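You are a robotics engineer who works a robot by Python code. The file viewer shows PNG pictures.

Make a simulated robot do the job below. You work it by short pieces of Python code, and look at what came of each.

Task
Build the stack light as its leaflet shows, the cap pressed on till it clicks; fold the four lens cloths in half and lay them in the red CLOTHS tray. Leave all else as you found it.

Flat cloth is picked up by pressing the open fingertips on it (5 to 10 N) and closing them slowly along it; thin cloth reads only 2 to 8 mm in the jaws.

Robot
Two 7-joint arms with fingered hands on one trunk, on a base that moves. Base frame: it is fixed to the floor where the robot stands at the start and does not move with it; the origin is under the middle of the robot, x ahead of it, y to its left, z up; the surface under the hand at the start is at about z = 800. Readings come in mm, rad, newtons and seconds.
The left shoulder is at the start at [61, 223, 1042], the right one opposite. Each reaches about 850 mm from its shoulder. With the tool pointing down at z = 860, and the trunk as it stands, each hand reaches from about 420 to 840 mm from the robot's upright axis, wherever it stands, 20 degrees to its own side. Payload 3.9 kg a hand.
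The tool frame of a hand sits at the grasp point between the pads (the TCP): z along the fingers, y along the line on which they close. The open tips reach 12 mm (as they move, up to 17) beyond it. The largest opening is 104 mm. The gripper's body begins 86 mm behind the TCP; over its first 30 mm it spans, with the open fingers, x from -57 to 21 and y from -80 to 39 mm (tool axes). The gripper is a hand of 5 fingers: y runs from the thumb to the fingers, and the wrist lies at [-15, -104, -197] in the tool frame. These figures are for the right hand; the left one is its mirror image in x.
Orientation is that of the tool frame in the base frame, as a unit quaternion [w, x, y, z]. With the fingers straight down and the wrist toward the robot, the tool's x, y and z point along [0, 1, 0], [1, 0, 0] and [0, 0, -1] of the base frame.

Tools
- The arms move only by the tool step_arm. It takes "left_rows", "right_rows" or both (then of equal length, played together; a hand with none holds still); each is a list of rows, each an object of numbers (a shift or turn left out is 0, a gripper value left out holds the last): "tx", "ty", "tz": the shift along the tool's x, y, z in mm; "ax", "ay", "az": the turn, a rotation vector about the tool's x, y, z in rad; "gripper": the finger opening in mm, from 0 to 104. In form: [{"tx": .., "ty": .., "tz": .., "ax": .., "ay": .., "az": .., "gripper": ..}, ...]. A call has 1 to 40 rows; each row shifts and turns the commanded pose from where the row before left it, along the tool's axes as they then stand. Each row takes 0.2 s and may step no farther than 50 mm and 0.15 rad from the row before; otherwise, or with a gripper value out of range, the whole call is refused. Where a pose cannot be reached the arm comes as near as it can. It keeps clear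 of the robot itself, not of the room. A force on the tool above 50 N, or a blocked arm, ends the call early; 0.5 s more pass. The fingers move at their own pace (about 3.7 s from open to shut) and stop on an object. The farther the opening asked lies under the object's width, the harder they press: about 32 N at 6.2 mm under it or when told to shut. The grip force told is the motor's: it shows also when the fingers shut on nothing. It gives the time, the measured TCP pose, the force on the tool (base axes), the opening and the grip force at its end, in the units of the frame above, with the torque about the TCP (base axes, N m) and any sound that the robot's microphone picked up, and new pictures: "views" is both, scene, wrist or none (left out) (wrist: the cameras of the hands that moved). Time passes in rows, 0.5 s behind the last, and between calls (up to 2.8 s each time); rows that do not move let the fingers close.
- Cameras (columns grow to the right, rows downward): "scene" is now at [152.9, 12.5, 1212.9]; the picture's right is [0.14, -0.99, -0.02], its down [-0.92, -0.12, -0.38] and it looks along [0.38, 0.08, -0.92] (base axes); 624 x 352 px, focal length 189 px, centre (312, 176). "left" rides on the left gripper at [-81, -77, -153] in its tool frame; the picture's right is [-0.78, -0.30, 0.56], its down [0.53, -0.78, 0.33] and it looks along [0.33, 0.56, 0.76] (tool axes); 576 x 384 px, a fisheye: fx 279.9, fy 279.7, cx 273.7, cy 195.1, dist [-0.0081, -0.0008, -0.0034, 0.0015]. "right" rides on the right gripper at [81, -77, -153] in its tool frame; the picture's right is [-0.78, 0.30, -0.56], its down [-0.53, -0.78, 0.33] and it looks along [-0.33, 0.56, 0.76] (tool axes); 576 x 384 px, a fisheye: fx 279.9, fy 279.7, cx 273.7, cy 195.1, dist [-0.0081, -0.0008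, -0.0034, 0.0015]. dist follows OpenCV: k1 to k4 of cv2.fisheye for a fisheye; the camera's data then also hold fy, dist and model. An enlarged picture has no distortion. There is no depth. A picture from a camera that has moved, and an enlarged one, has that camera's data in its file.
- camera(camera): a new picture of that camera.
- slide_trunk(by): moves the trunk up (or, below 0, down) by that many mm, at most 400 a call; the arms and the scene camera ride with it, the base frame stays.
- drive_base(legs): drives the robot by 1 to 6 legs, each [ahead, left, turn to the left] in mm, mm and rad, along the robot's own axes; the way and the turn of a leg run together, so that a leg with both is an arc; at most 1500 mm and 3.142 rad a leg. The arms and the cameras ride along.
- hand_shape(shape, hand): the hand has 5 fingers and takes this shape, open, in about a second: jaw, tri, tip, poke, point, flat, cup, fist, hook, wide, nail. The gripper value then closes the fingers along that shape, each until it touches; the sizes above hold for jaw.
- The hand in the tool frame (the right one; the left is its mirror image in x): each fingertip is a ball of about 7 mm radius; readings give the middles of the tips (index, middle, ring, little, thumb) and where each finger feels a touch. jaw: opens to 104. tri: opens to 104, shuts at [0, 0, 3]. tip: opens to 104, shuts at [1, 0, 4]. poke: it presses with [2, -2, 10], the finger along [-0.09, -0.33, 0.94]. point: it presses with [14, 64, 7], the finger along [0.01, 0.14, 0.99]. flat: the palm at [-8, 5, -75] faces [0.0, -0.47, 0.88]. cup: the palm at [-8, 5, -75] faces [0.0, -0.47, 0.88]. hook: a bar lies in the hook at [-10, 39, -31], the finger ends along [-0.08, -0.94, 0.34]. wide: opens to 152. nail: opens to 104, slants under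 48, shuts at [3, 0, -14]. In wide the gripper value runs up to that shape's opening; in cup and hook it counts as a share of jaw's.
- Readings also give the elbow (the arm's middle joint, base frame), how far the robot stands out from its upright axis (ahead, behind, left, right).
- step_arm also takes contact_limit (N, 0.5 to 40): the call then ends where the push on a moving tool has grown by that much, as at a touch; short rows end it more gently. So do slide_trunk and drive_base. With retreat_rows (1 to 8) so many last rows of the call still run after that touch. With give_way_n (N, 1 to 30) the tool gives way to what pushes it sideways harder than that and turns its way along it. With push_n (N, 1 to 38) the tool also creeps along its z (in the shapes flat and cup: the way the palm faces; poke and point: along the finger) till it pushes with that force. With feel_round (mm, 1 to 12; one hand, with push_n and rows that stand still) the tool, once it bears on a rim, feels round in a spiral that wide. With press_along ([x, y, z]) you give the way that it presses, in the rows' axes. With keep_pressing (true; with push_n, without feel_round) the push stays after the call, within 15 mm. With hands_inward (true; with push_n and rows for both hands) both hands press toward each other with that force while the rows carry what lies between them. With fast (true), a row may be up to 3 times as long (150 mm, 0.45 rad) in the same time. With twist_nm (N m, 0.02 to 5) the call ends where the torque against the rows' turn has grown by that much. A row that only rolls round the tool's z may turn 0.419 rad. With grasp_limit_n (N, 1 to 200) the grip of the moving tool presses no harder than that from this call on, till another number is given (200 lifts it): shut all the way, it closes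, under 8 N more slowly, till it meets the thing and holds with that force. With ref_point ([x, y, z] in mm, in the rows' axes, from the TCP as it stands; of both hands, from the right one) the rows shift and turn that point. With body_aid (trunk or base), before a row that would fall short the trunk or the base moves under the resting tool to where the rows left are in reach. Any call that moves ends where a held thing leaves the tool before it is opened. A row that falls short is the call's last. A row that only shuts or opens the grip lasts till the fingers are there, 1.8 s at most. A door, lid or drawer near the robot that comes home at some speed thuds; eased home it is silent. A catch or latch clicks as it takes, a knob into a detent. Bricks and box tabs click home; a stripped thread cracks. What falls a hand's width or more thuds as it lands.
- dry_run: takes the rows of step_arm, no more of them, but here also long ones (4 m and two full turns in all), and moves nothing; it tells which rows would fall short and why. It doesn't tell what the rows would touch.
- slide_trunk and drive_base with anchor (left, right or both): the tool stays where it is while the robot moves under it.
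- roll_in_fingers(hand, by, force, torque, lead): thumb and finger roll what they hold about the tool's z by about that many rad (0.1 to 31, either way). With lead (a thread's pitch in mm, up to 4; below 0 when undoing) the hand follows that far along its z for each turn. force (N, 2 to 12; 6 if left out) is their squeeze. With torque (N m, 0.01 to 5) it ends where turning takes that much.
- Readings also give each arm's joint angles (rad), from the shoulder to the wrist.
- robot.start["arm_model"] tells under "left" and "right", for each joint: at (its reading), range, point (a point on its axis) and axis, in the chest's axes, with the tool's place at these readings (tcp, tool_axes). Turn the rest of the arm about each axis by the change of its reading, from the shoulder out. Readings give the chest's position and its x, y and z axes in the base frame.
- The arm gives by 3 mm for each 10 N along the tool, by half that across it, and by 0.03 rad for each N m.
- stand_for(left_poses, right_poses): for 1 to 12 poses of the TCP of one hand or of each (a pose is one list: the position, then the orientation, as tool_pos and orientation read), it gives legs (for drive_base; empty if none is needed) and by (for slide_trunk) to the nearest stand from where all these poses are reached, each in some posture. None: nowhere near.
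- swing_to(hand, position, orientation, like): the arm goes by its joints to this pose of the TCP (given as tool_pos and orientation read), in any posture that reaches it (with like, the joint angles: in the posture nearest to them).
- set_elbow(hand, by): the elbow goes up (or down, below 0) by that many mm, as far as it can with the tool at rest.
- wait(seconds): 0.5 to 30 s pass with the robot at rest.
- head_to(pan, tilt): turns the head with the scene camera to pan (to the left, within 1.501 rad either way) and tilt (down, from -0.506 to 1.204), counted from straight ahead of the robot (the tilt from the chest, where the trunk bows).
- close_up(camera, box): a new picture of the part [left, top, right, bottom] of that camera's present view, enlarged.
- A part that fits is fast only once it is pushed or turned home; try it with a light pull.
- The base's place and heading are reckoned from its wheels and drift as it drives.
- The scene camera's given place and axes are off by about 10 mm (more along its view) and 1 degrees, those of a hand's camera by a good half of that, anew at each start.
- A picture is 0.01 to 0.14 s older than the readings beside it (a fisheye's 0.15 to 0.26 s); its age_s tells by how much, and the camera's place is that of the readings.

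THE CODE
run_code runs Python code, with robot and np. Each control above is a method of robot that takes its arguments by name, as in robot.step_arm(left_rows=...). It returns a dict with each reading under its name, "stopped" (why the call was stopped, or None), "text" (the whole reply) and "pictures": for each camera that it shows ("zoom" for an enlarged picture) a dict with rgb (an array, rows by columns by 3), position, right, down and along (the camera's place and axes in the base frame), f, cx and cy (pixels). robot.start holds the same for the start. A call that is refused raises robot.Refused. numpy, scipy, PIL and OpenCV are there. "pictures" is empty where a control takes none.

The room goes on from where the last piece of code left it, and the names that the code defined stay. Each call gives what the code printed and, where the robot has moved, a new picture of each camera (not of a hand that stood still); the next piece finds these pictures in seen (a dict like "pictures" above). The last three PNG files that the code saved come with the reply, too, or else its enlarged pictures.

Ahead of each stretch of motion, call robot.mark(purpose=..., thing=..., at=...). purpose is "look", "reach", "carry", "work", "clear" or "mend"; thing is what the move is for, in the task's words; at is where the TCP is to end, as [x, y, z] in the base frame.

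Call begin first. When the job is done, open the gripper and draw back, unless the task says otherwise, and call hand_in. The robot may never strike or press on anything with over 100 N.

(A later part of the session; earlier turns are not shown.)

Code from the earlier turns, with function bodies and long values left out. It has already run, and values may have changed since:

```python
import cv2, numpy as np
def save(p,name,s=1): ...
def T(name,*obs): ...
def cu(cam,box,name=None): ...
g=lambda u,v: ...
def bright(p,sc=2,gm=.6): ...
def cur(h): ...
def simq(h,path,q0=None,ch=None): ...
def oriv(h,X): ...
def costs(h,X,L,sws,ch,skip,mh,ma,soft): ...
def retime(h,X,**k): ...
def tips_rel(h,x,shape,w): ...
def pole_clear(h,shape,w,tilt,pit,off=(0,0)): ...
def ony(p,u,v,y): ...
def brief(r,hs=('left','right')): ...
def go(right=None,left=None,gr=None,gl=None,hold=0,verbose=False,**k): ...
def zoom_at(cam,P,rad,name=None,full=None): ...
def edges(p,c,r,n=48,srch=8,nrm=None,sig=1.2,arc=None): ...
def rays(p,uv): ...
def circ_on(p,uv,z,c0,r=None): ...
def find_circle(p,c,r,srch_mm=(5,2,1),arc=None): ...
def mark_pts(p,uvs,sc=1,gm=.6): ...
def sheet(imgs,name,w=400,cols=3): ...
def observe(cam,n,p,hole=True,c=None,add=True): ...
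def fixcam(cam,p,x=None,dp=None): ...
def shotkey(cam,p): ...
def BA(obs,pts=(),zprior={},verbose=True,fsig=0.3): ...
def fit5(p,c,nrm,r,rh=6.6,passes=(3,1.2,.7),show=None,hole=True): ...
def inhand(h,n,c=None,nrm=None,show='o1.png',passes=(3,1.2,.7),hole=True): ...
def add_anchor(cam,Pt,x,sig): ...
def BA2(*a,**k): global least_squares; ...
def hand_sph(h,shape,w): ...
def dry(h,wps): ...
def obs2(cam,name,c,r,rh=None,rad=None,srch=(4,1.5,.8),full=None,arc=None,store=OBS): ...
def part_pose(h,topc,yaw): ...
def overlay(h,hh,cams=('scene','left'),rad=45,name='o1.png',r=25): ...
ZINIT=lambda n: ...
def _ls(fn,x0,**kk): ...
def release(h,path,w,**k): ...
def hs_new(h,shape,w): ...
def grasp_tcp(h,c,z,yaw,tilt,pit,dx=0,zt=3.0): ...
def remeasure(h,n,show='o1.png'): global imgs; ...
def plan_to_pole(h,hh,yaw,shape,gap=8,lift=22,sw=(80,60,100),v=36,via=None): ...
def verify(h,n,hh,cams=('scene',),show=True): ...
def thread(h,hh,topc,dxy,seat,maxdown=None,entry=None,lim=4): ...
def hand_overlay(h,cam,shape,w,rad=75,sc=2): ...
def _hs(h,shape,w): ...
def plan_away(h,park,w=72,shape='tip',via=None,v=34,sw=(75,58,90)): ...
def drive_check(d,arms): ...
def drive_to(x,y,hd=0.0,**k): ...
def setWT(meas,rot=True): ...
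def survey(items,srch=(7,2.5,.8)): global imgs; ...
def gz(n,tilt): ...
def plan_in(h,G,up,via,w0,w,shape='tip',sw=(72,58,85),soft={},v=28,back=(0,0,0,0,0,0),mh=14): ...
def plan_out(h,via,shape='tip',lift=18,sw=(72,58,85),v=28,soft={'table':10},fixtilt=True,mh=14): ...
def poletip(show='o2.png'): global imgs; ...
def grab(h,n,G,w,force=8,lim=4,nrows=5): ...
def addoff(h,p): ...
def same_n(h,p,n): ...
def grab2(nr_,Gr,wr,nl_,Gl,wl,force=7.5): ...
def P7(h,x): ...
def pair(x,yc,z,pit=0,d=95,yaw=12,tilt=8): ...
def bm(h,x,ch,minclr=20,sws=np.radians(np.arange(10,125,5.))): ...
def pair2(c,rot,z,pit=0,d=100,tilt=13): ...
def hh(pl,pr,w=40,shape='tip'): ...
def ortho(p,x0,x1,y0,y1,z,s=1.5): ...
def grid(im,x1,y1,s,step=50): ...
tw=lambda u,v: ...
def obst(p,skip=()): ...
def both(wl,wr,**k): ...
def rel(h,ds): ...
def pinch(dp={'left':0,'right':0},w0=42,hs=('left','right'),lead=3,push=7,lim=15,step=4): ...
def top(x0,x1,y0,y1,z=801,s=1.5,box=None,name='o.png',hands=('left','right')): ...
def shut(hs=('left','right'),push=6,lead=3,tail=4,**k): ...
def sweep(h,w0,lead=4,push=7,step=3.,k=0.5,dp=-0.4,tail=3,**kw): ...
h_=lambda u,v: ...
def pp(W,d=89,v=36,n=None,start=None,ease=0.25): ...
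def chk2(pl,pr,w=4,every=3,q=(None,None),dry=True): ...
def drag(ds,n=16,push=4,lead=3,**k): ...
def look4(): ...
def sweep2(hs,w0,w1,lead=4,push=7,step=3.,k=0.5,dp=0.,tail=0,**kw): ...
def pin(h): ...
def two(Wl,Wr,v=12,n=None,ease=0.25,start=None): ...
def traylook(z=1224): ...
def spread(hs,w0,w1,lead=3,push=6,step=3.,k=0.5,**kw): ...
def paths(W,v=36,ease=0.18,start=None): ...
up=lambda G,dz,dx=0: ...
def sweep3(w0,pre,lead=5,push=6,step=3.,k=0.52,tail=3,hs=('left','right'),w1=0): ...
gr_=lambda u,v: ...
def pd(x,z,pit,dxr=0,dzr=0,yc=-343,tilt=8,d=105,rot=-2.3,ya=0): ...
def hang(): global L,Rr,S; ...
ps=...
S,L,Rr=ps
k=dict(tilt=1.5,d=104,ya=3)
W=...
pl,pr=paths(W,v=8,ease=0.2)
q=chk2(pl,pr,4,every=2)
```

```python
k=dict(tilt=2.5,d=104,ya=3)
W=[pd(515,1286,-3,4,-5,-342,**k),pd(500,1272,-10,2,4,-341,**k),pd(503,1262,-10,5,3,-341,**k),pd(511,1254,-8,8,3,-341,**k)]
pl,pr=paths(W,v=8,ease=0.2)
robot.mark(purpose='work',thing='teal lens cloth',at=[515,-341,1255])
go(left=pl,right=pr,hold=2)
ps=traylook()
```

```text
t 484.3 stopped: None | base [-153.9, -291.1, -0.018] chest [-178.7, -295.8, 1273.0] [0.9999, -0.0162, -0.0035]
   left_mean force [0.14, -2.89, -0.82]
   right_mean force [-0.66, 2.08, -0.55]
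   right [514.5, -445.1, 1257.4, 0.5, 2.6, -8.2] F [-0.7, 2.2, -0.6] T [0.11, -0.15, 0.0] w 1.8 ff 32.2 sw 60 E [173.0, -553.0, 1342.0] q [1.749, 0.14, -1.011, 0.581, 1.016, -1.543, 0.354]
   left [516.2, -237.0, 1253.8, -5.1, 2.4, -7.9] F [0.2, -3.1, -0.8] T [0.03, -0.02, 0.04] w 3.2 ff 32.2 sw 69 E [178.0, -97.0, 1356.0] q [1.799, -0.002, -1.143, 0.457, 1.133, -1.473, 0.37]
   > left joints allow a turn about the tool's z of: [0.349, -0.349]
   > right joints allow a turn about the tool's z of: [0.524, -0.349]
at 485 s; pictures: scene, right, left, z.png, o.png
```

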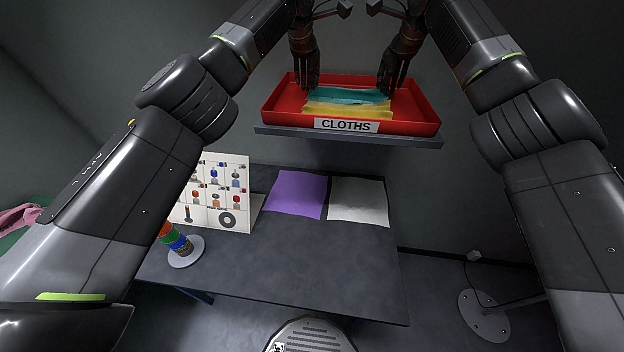

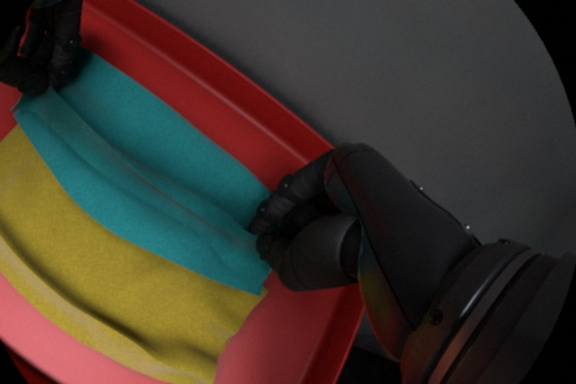

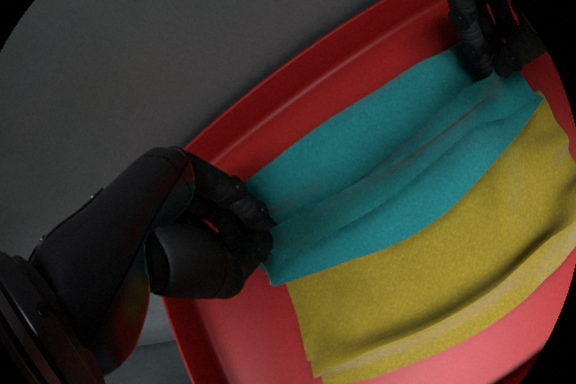

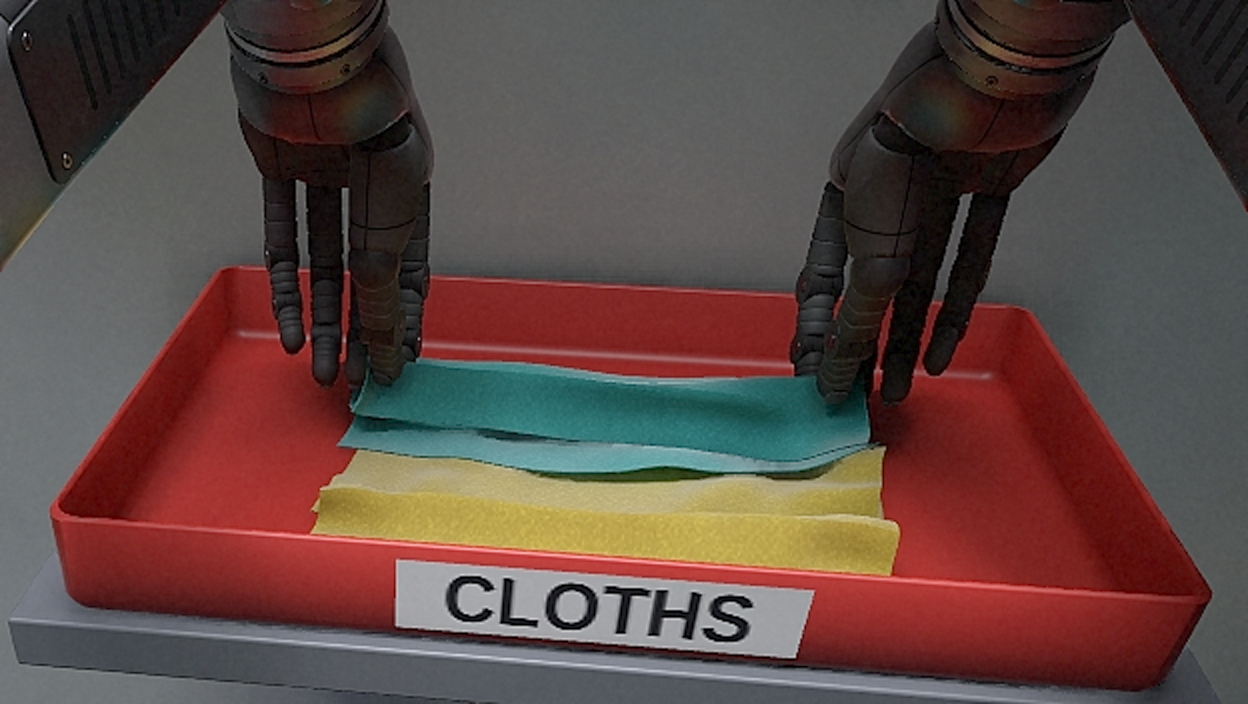

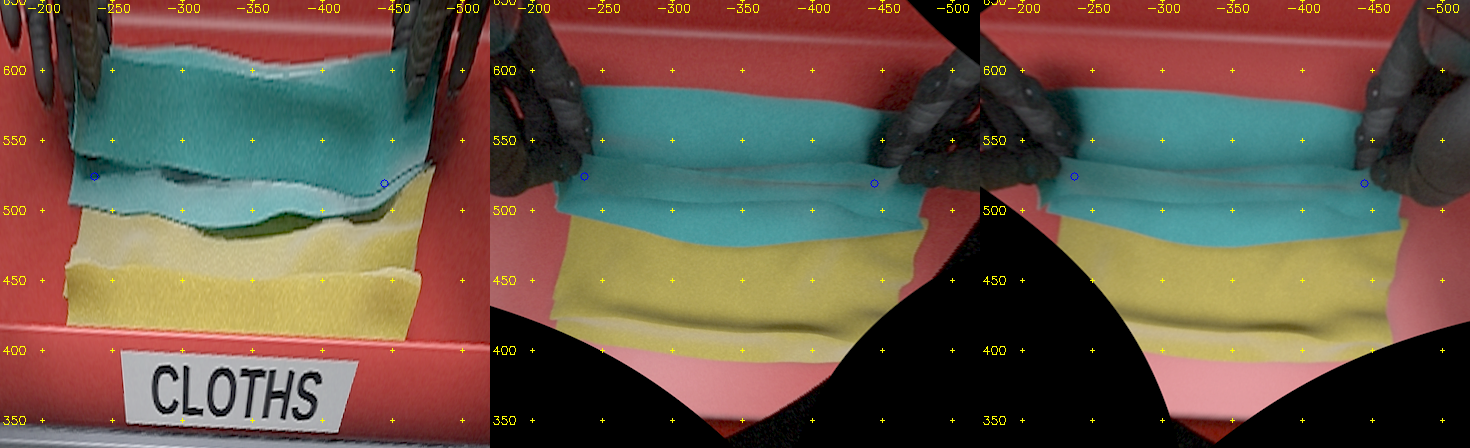

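```python
robot.mark(purpose='clear',thing='teal lens cloth',at=[470,-341,1310])
a={h:cur(h) for h in('left','right')}
dz={'left':-7.5,'right':-6.5}; dx={'left':-3,'right':0}
P={}
for h in a:
    x,z=dx[h],dz[h]; s=-1 if h=='left' else 1
    P[h]=rel(h,[[x*.5,s*1,z*.5,0,0,2],[x,s*1.5,z,0,0,5],[x-2,s*1.5,z,0,0,7],[x-4.5,s*1.5,z,0,0,8],[x-7,s*1.5,z,0,0,9],[x-9.5,s*1.5,z,0,0,9],[x-12,s*1.5,z,0,0,9],[x-13,s*1.5,z+1,0,0,9],[x-13,s*1.5,z+5,0,0,9],[x-13,s*1,z+14,0,.5,10],[x-14,0,z+28,0,1,11],[x-18,0,z+45,0,2,13],[x-25,0,z+58,0,3,15],[x-30,0,z+62,0,3,16]])
G=[None,None,8,13,18,23,28,28,28,28,28,28,28,28]
print(hh(P['left'],P['right'],20,'jaw'))
go(left=P['left'],right=P['right'],gl=G,gr=G,hold=1)
ps=traylook()
```

```text
[ 3.  2.  2.  2.  3.  3.  3.  3.  3.  3.  7. 12. 19. 25. 25.]
t 489.6 stopped: None | base [-153.9, -291.1, -0.018] chest [-179.1, -295.7, 1273.8] [0.9999, -0.0162, -0.0031]
   right [483.3, -445.6, 1313.2, 0.5, 5.7, 8.0] F [-1.1, -0.3, -0.7] T [0.08, -0.22, 0.0] w 27.8 ff 0.1 sw 61 E [157.0, -637.0, 1318.0] q [1.679, 0.401, -0.976, 1.199, 0.974, -1.522, 0.646]
   left [481.1, -236.8, 1309.0, -5.0, 5.8, 8.1] F [0.3, -0.4, -0.7] T [0.04, -0.02, 0.03] w 26.7 ff 0.1 sw 69 E [175.0, 3.0, 1334.0] q [1.731, 0.304, -1.094, 1.178, 1.025, -1.468, 0.737]
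   > left joints allow a turn about the tool's z of: [1.222, -1.222]
   > right joints allow a turn about the tool's z of: [1.222, -1.222]
at 490 s; pictures: scene, right, left, z.png, o.png
```

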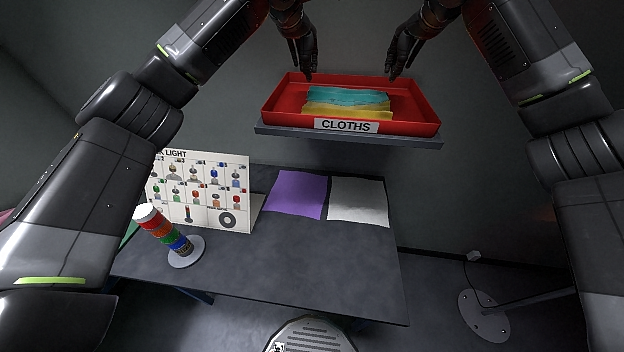

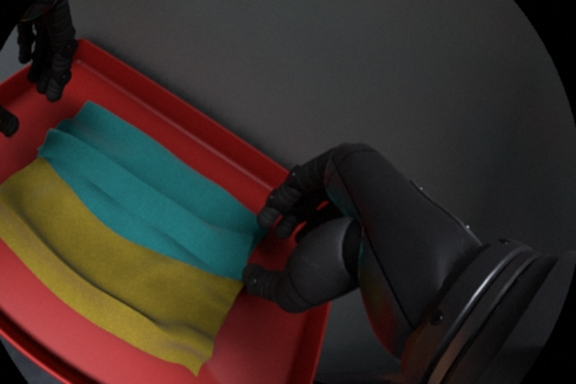

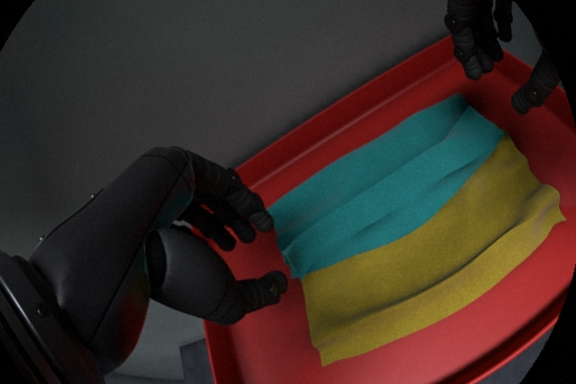

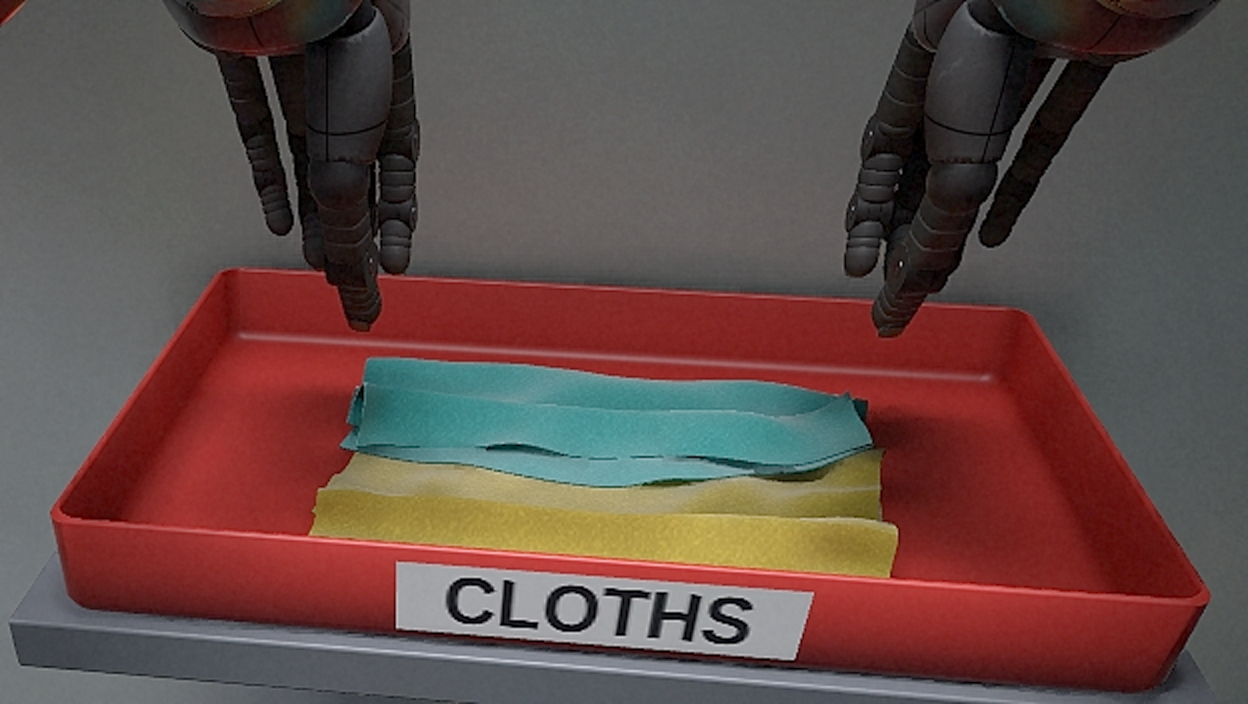

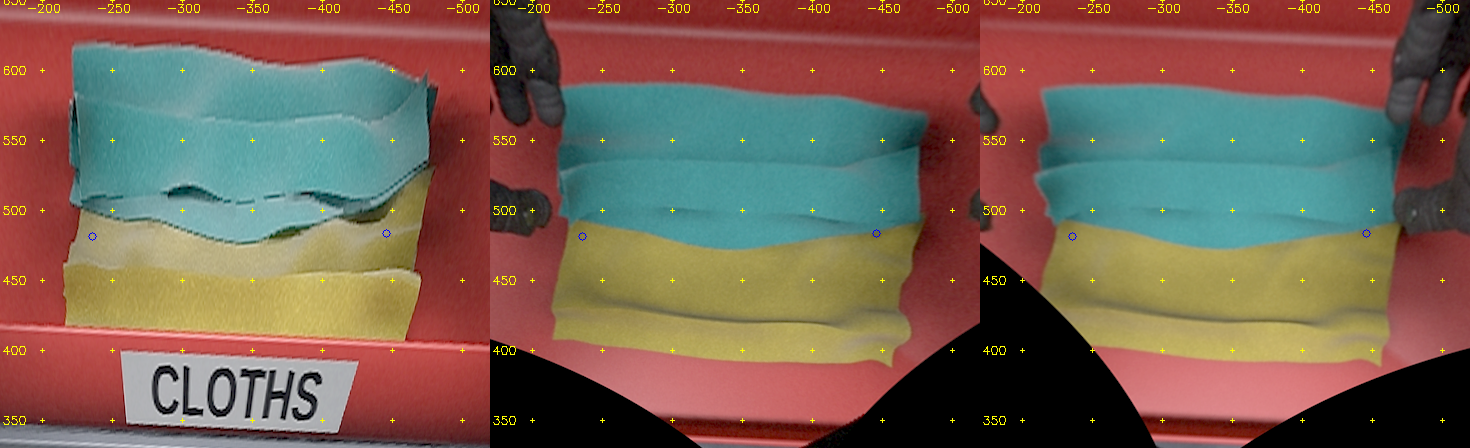

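```python
robot.mark(purpose='work',thing='teal lens cloth',at=[540,-342,1240])
Gd={'left':np.array([529,-240,1248,-5.3,3,0.5]),'right':np.array([521,-445,1249,0.7,3,0.0])}
pl,pr=two([Gd['left']+[-6,0,22,0,1,2],Gd['left']],[Gd['right']+[-6,0,22,0,1,2],Gd['right']],v=14,ease=0.25)
q=chk2(pl,pr,44,every=3)
if q[2]:
    go(left=pl,right=pr,gl=44,gr=44)
    ps=traylook(1236)
```

```text
0 [481, -237, 1309, -5, 6, 8] shelf:73 rim:78 | sw 68 arm rim:100 rim:132 rim:163 | j6 0.54
3 [506, -239, 1293, -5, 5, 5] shelf:58 rim:67 | sw 68 arm rim:92 rim:118 rim:146 | j6 0.59
6 [526, -240, 1263, -5, 4, 2] shelf:31 rim:55 | sw 68 arm rim:80 rim:100 rim:121 | j2 0.54
8 [529, -240, 1248, -5, 3, 0] shelf:15 rim:44 | sw 68 arm rim:74 rim:91 rim:111 | j2 0.52
0 [483, -446, 1313, 0, 6, 8] shelf:78 rim:79 | sw 61 arm rim:88 rim:120 rim:155 | j6 0.49
3 [502, -445, 1295, 1, 5, 5] shelf:61 rim:66 | sw 61 arm rim:80 rim:107 rim:138 | j6 0.52
6 [517, -445, 1264, 1, 4, 1] shelf:32 rim:53 | sw 61 arm rim:67 rim:89 rim:116 | j6 0.54
8 [521, -445, 1249, 1, 3, 0] shelf:16 rim:44 | sw 62 arm rim:60 rim:80 rim:105 | j6 0.55
hands 6.0
every row is in reach
t 491.7 stopped: None | base [-153.9, -291.1, -0.018] chest [-178.7, -295.8, 1273.8] [0.9999, -0.0162, -0.0034]
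   right [520.8, -445.0, 1248.0, 0.8, 2.9, 0.0] F [-0.9, -0.2, -0.4] T [0.07, -0.16, -0.01] w 42.6 ff 0.1 sw 61 E [171.0, -594.0, 1311.0] q [1.651, 0.267, -1.016, 0.885, 0.969, -1.466, 0.49]
   left [529.6, -240.4, 1247.8, -5.3, 2.6, 0.4] F [0.2, -0.4, -1.2] T [0.0, -0.04, 0.02] w 43.0 ff 0.1 sw 68 E [184.0, -58.0, 1328.0] q [1.71, 0.117, -1.122, 0.749, 1.028, -1.389, 0.511]
   > left joints allow a turn about the tool's z of: [0.698, -0.698]
   > right joints allow a turn about the tool's z of: [0.873, -0.698]
at 492 s; pictures: scene, right, left, z.png, o.png
```

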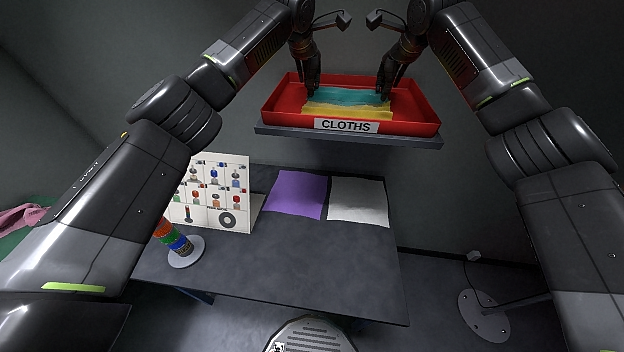

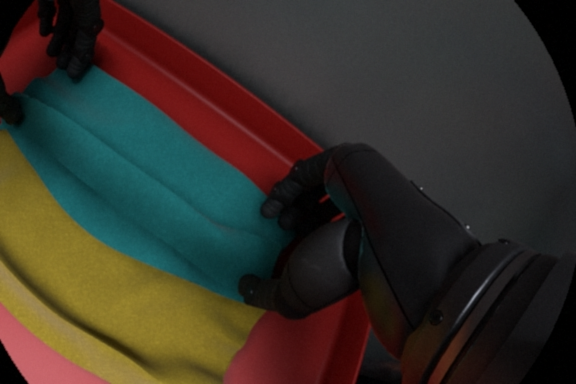

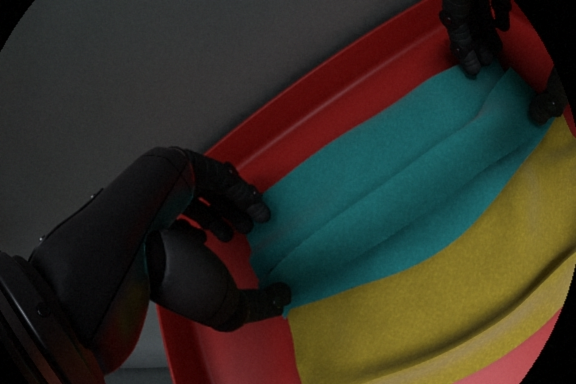

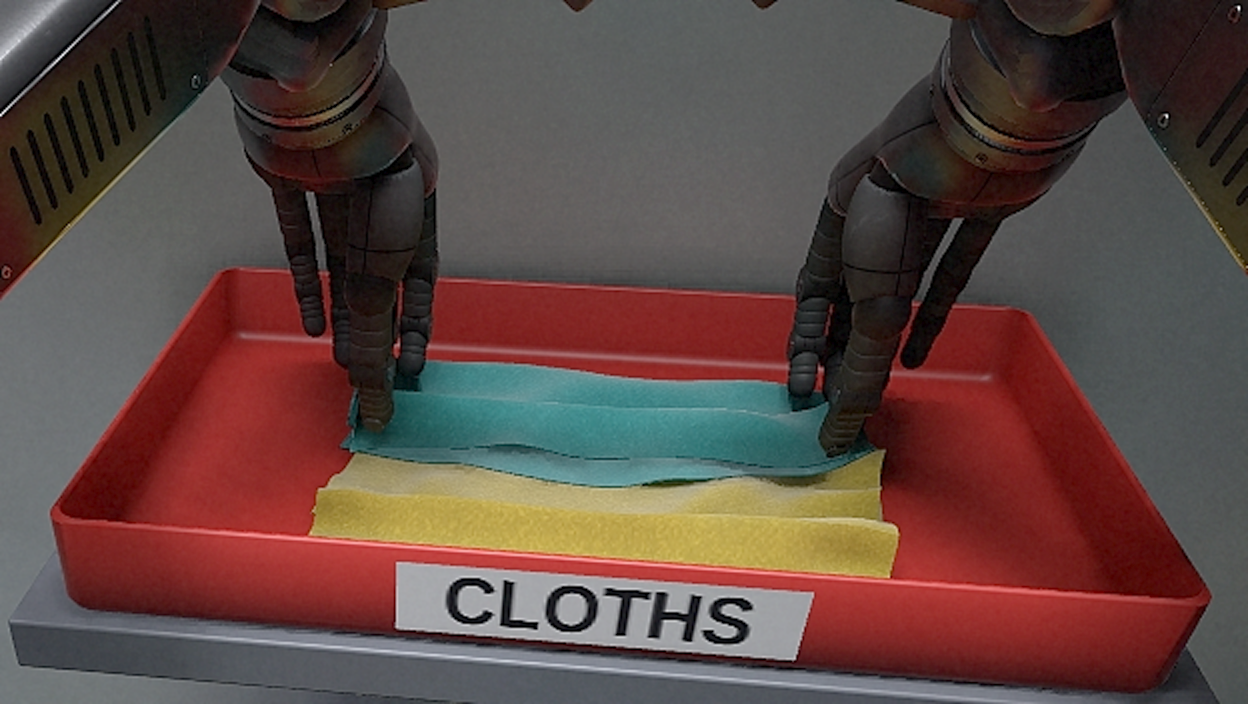

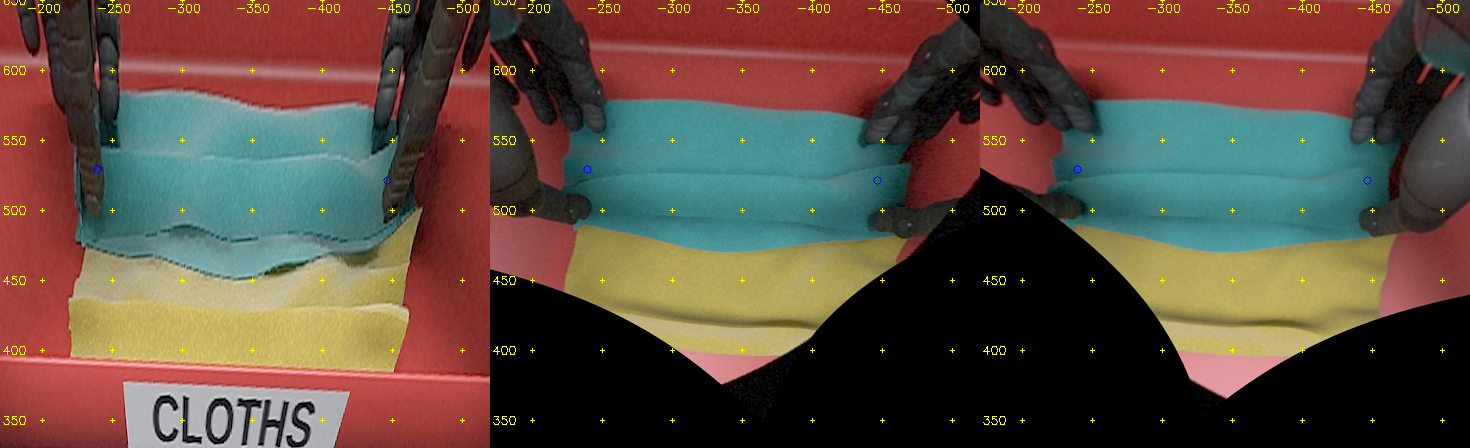

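```python
r=spread(['left','right'],44,80,lead=4,push=5)
ps=traylook(1230)
```

```text
t 495.7 stopped: None | base [-154.0, -291.0, -0.018] chest [-182.6, -295.5, 1273.8] [0.9999, -0.0161, -0.0002]
   right [536.5, -444.2, 1237.0, 0.8, 3.0, -0.1] F [-2.2, -0.4, 3.6] T [0.09, -0.04, 0.02] w 59.6 ff 7.3 sw 60 E [175.0, -574.0, 1312.0] q [1.656, 0.206, -1.016, 0.737, 0.96, -1.4, 0.422]
   left [543.6, -241.5, 1238.4, -5.3, 2.7, 0.2] F [-2.9, -0.1, 7.0] T [0.05, 0.34, 0.03] w 68.3 ff 6.4 sw 66 E [184.0, -84.0, 1332.0] q [1.721, 0.035, -1.112, 0.557, 1.028, -1.325, 0.419]
   > left joints allow a turn about the tool's z of: [0.524, -0.524]
   > right joints allow a turn about the tool's z of: [0.698, -0.524]
at 496 s; pictures: scene, right, left, z.png, o.png
```

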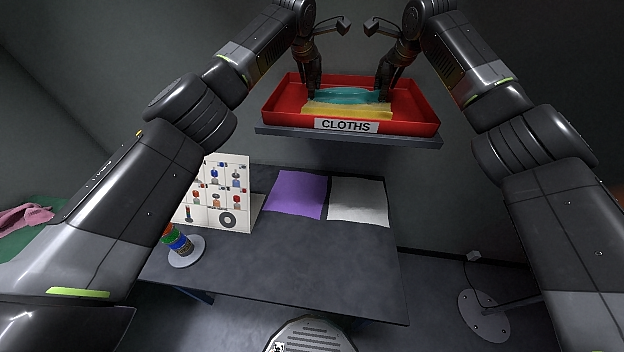

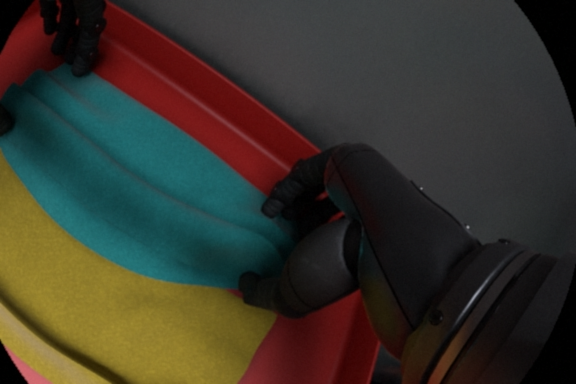

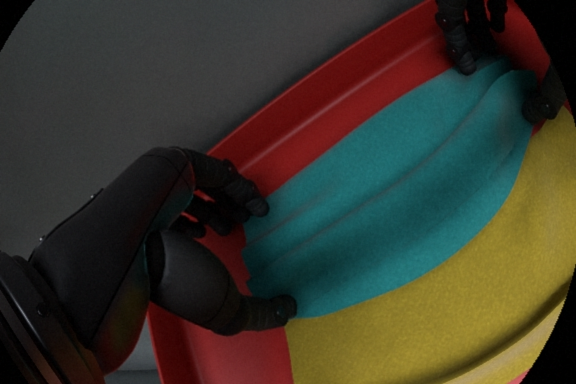

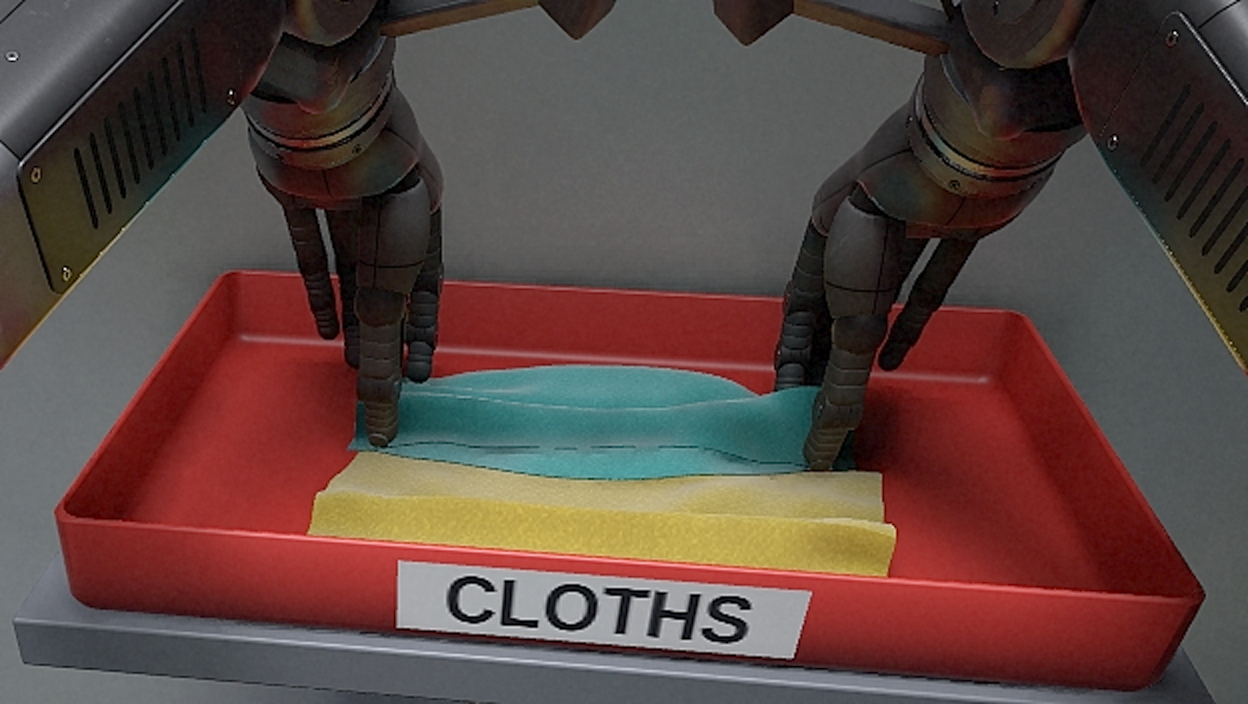

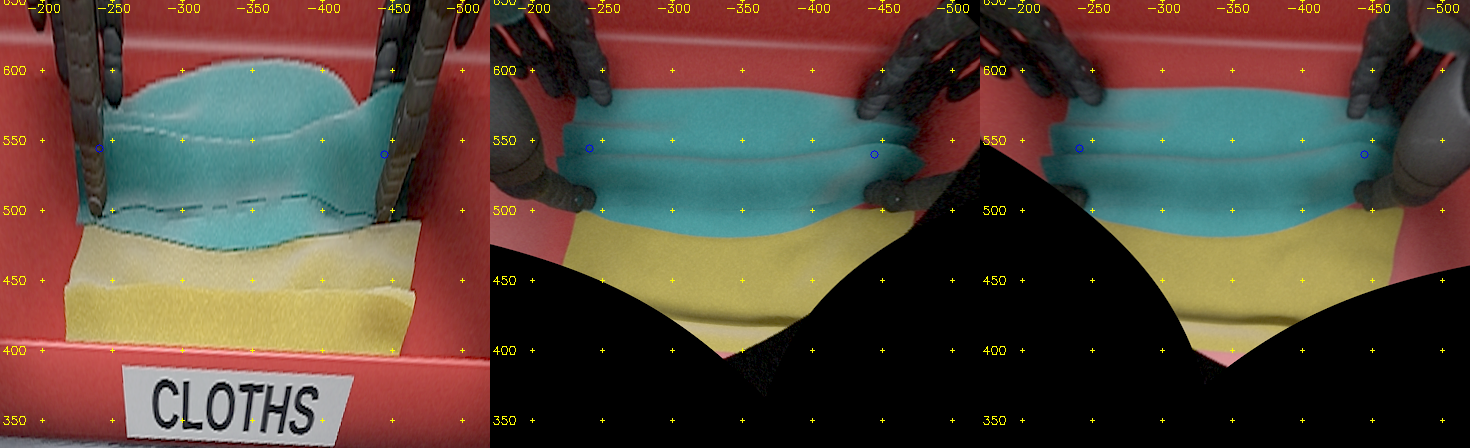

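```python
P={'left':rel('left',[[0.5,0,0.7,0,0,0],[1.5,0,1.3,0,0,0],[3,0,1.8,0,0,0],[4,0,2.2,0,0,0],[5,0,2.6,0,0,0],[5,0,4,0,0,0],[5,0,10,0,0,0],[4,0,20,0,0,0],[2,0,27,0,0,0]]),
   'right':rel('right',[[0.5,0,0.4,0,0,0],[2,0,0.9,0,0,0],[4,0,1.4,0,0,0],[6,0,1.9,0,0,0],[8,0,2.4,0,0,0],[8,0,4,0,0,0],[8,0,10,0,0,0],[7,0,20,0,0,0],[5,0,27,0,0,0]])}
chk2(P['left'],P['right'],80,every=5)
go(left=P['left'],right=P['right'],hold=1)
ps=traylook(1232)
```

```text
0 [544, -242, 1238, -5, 3, 0] shelf:6 rim:19 | sw 66 arm rim:76 rim:86 rim:100 | j2 0.43
5 [549, -242, 1241, -5, 3, 0] shelf:8 rim:15 | sw 66 arm rim:82 rim:90 rim:101 | j2 0.39
9 [546, -242, 1265, -5, 3, 0] rim:25 shelf:33 | sw 66 arm rim:107 rim:112 rim:119 | j4 0.31
0 [536, -444, 1237, 1, 3, 0] shelf:4 rim:18 | sw 60 arm rim:58 rim:74 rim:93 | j2 0.60
5 [544, -444, 1239, 1, 3, 0] shelf:6 rim:11 | sw 60 arm rim:64 rim:78 rim:94 | j2 0.56
9 [542, -444, 1264, 1, 3, 0] rim:20 shelf:31 | sw 60 arm rim:84 rim:96 rim:113 | j4 0.52
hands 2.0
every row is in reach
t 499.5 stopped: None | base [-153.9, -291.1, -0.018] chest [-178.5, -295.6, 1273.8] [0.9999, -0.0162, -0.0035]
   right [545.0, -444.2, 1260.3, 0.8, 2.9, 0.0] F [-0.9, -0.3, -0.7] T [0.09, -0.18, 0.0] w 79.6 ff 0.0 sw 59 E [174.0, -557.0, 1334.0] q [1.723, 0.152, -1.0, 0.607, 0.962, -1.4, 0.361]
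   left [548.7, -241.3, 1260.3, -5.4, 2.6, 0.6] F [0.6, -0.2, -1.0] T [-0.01, 0.01, 0.01] w 79.6 ff 0.1 sw 66 E [180.0, -97.0, 1349.0] q [1.773, -0.003, -1.093, 0.464, 1.03, -1.33, 0.372]
   > left joints allow a turn about the tool's z of: [0.349, -0.349]
   > right joints allow a turn about the tool's z of: [0.524, -0.349]
at 500 s; pictures: scene, right, left, z.png, o.png
```

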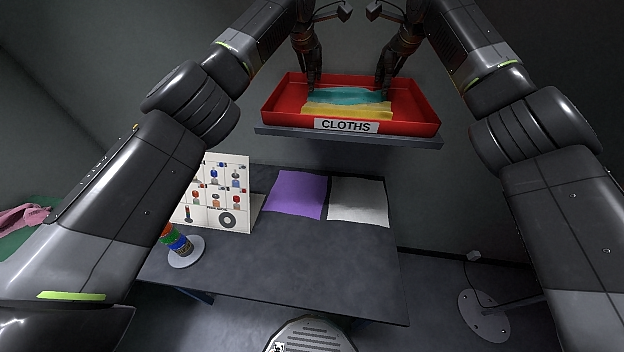

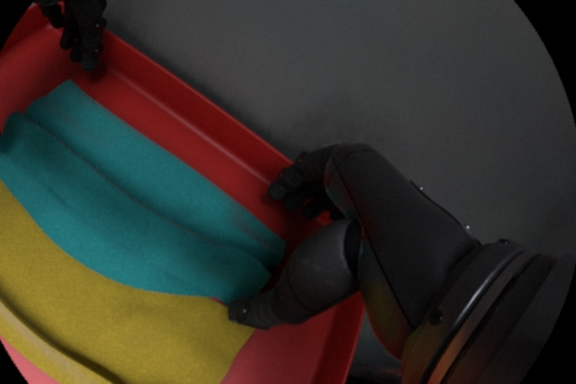

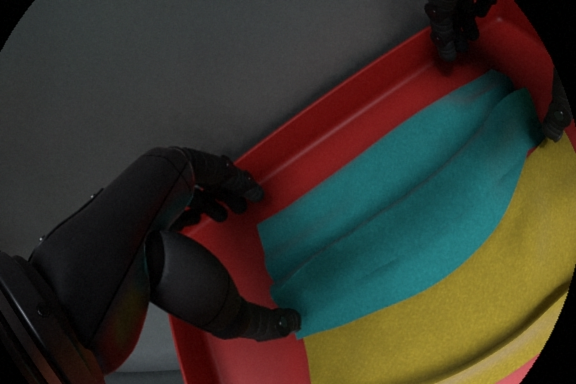

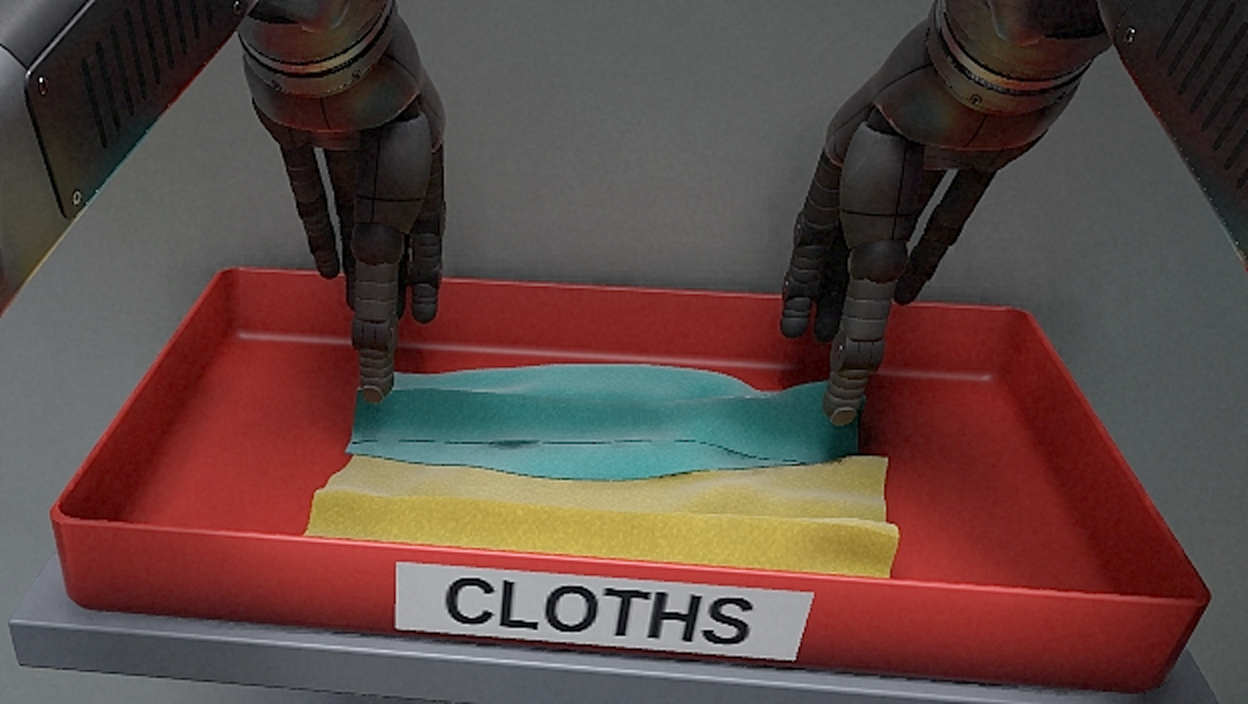

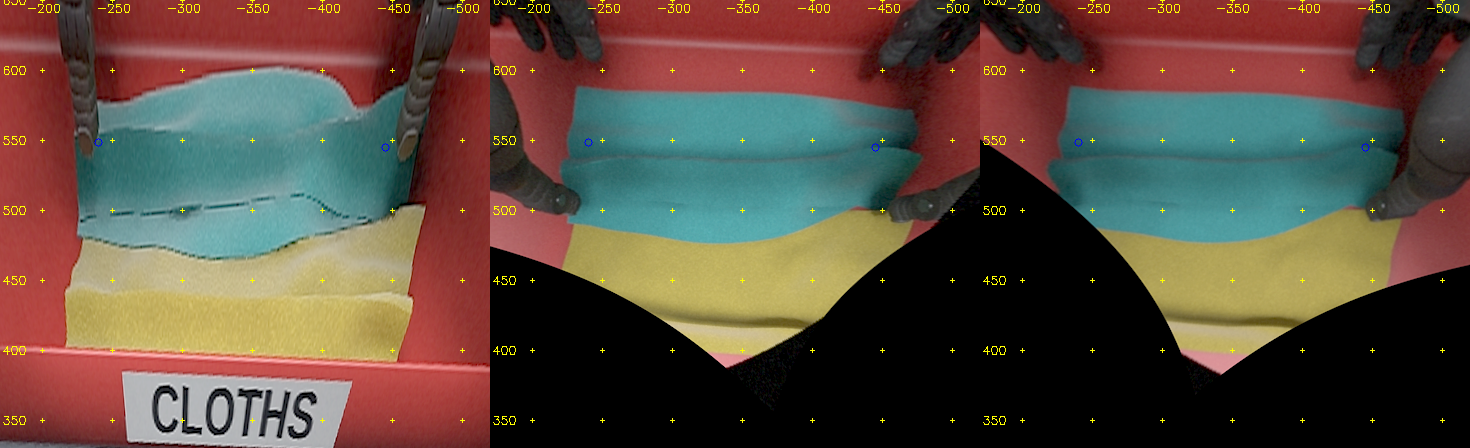

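```python
a=cu('left',[220,200,370,350]); b=cu('right',[180,190,330,340]); c=cu('right',[0,60,130,190]); d=cu('left',[446,50,576,180])
save(np.vstack([np.hstack([bright(a,1,.5),bright(b,1,.5)]),np.hstack([bright(c,1,.5),bright(d,1,.5)])]),'z.png')
e=cu('scene',[300,75,400,125]); save(bright(e,2,.6),'o.png')
```

```text
at 500 s; pictures: z.png, o.png
```

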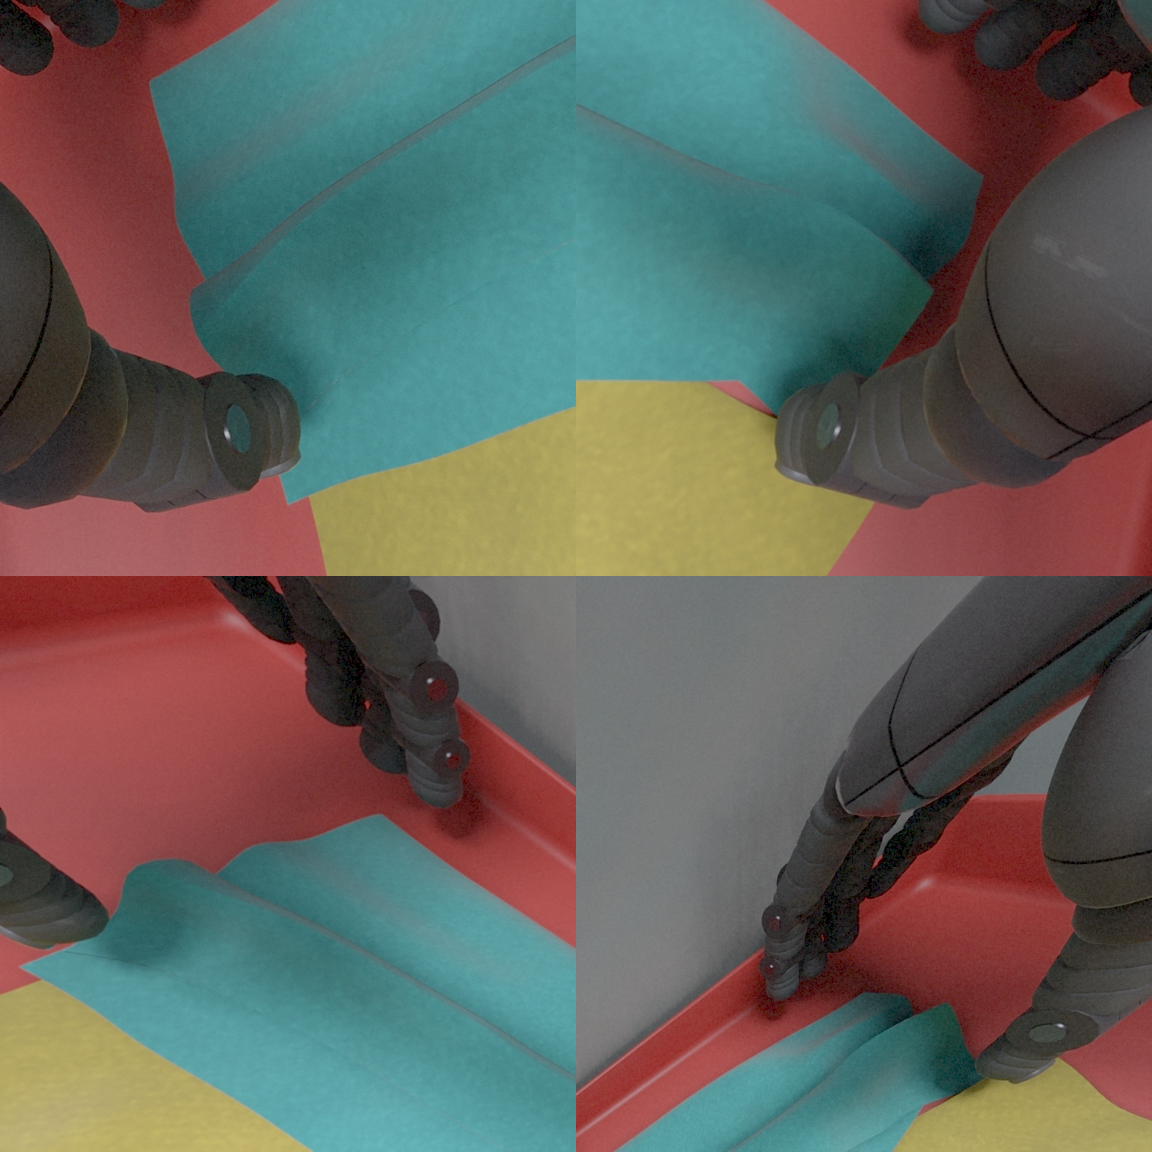

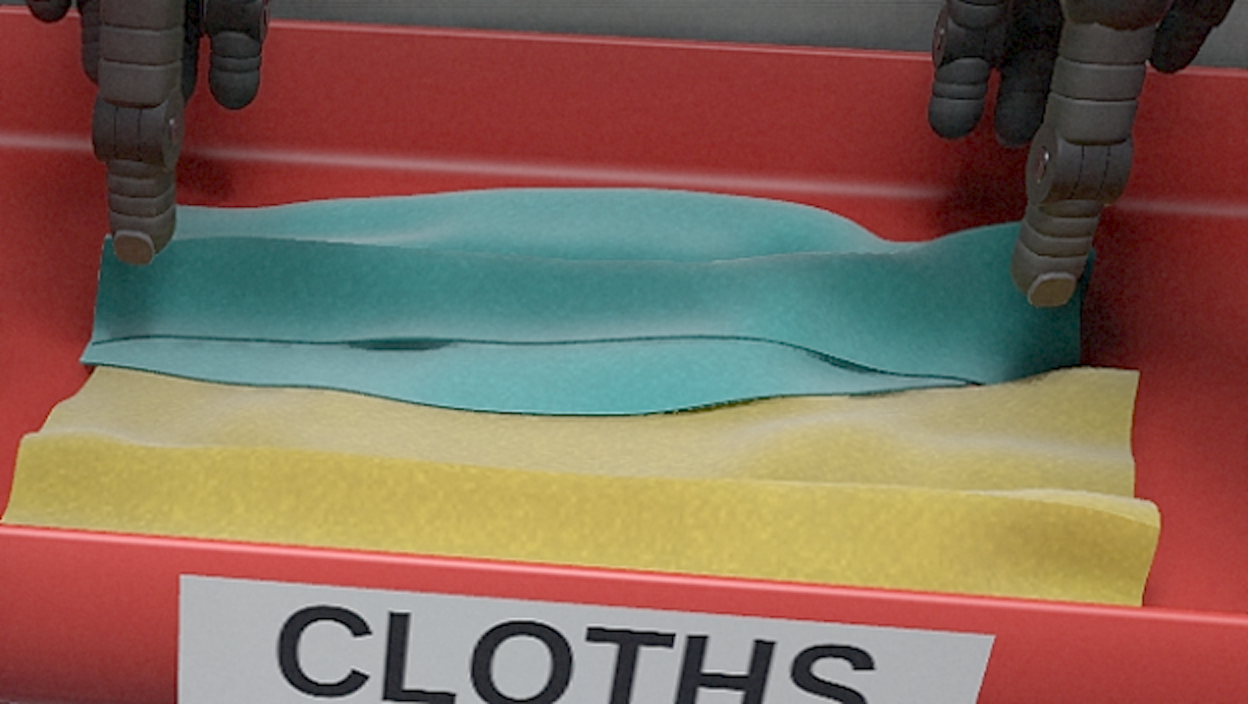

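```python
A,B,C,D,E=fixcam('left',a),fixcam('right',b),fixcam('right',c),fixcam('left',d),fixcam('scene',e)
T('crestL',(A,(192,297)),(C,(160,283)),(E,g(107,240)))
T('crestR',(B,(356,289)),(D,(374,429)))
T('foldL',(A,(150,82)),(C,(382,239)))
T('foldR',(B,(406,177)),(D,(290,417)))
T('BL',(A,(289,504)),(C,(20,391)),(E,g(80,360)))
```

```text
crestL [ 531. -226. 1241.] [1.  1.  0.4]
crestR [ 529. -457. 1256.] [1.5 1.5]
foldL [ 596. -227. 1220.] [0.2 0.2]
foldR [ 572. -473. 1229.] [0.6 0.6]
BL [ 491. -224. 1228.] [0.5 0.4 0.1]
at 500 s; pictures: none, as the robot has not moved
```

```python
robot.mark(purpose='mend',thing='teal lens cloth',at=[530,-344,1242])
Gd={'left':np.array([529,-239,1239,-5.3,2.5,0.5]),'right':np.array([531,-449,1245,0.7,2.5,0.0])}
pl,pr=two([Gd['left']+[1,0,20,0,0,0]],[Gd['right']+[1,0,18,0,0,0]],n=4,ease=0.3)
pl=np.vstack([pl]+[pl[-1:]]*3); pr=np.vstack([pr]+[pr[-1:]]*3)
p2,q2=two([Gd['left']],[Gd['right']],n=4,ease=0.3,start=(pl[-1],pr[-1]))
pl=np.vstack([pl,p2[1:]]); pr=np.vstack([pr,q2[1:]])
go(left=pl,right=pr,gl=30,gr=30)
look4(); 
ps=top(440,640,-520,-170,z=1240,s=1.6)
```

```text
t 502.7 stopped: None | base [-153.9, -291.1, -0.018] chest [-178.7, -295.8, 1273.8] [0.9999, -0.0162, -0.0034]
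   right [529.9, -449.3, 1245.3, 0.6, 2.4, 0.0] F [-0.9, -0.4, -0.1] T [0.08, -0.14, 0.01] w 30.6 ff 0.1 sw 60 E [173.0, -585.0, 1312.0] q [1.655, 0.239, -0.998, 0.815, 0.946, -1.447, 0.447]
   left [529.0, -239.9, 1238.4, -5.4, 2.7, 0.5] F [0.4, -0.2, 0.0] T [-0.01, 0.03, 0.01] w 29.9 ff 0.1 sw 66 E [186.0, -55.0, 1319.0] q [1.681, 0.126, -1.1, 0.78, 0.997, -1.393, 0.524]
   > left joints allow a turn about the tool's z of: [0.698, -0.698]
   > right joints allow a turn about the tool's z of: [0.698, -0.698]
at 503 s; pictures: scene, right, left, z.png, o.png
```

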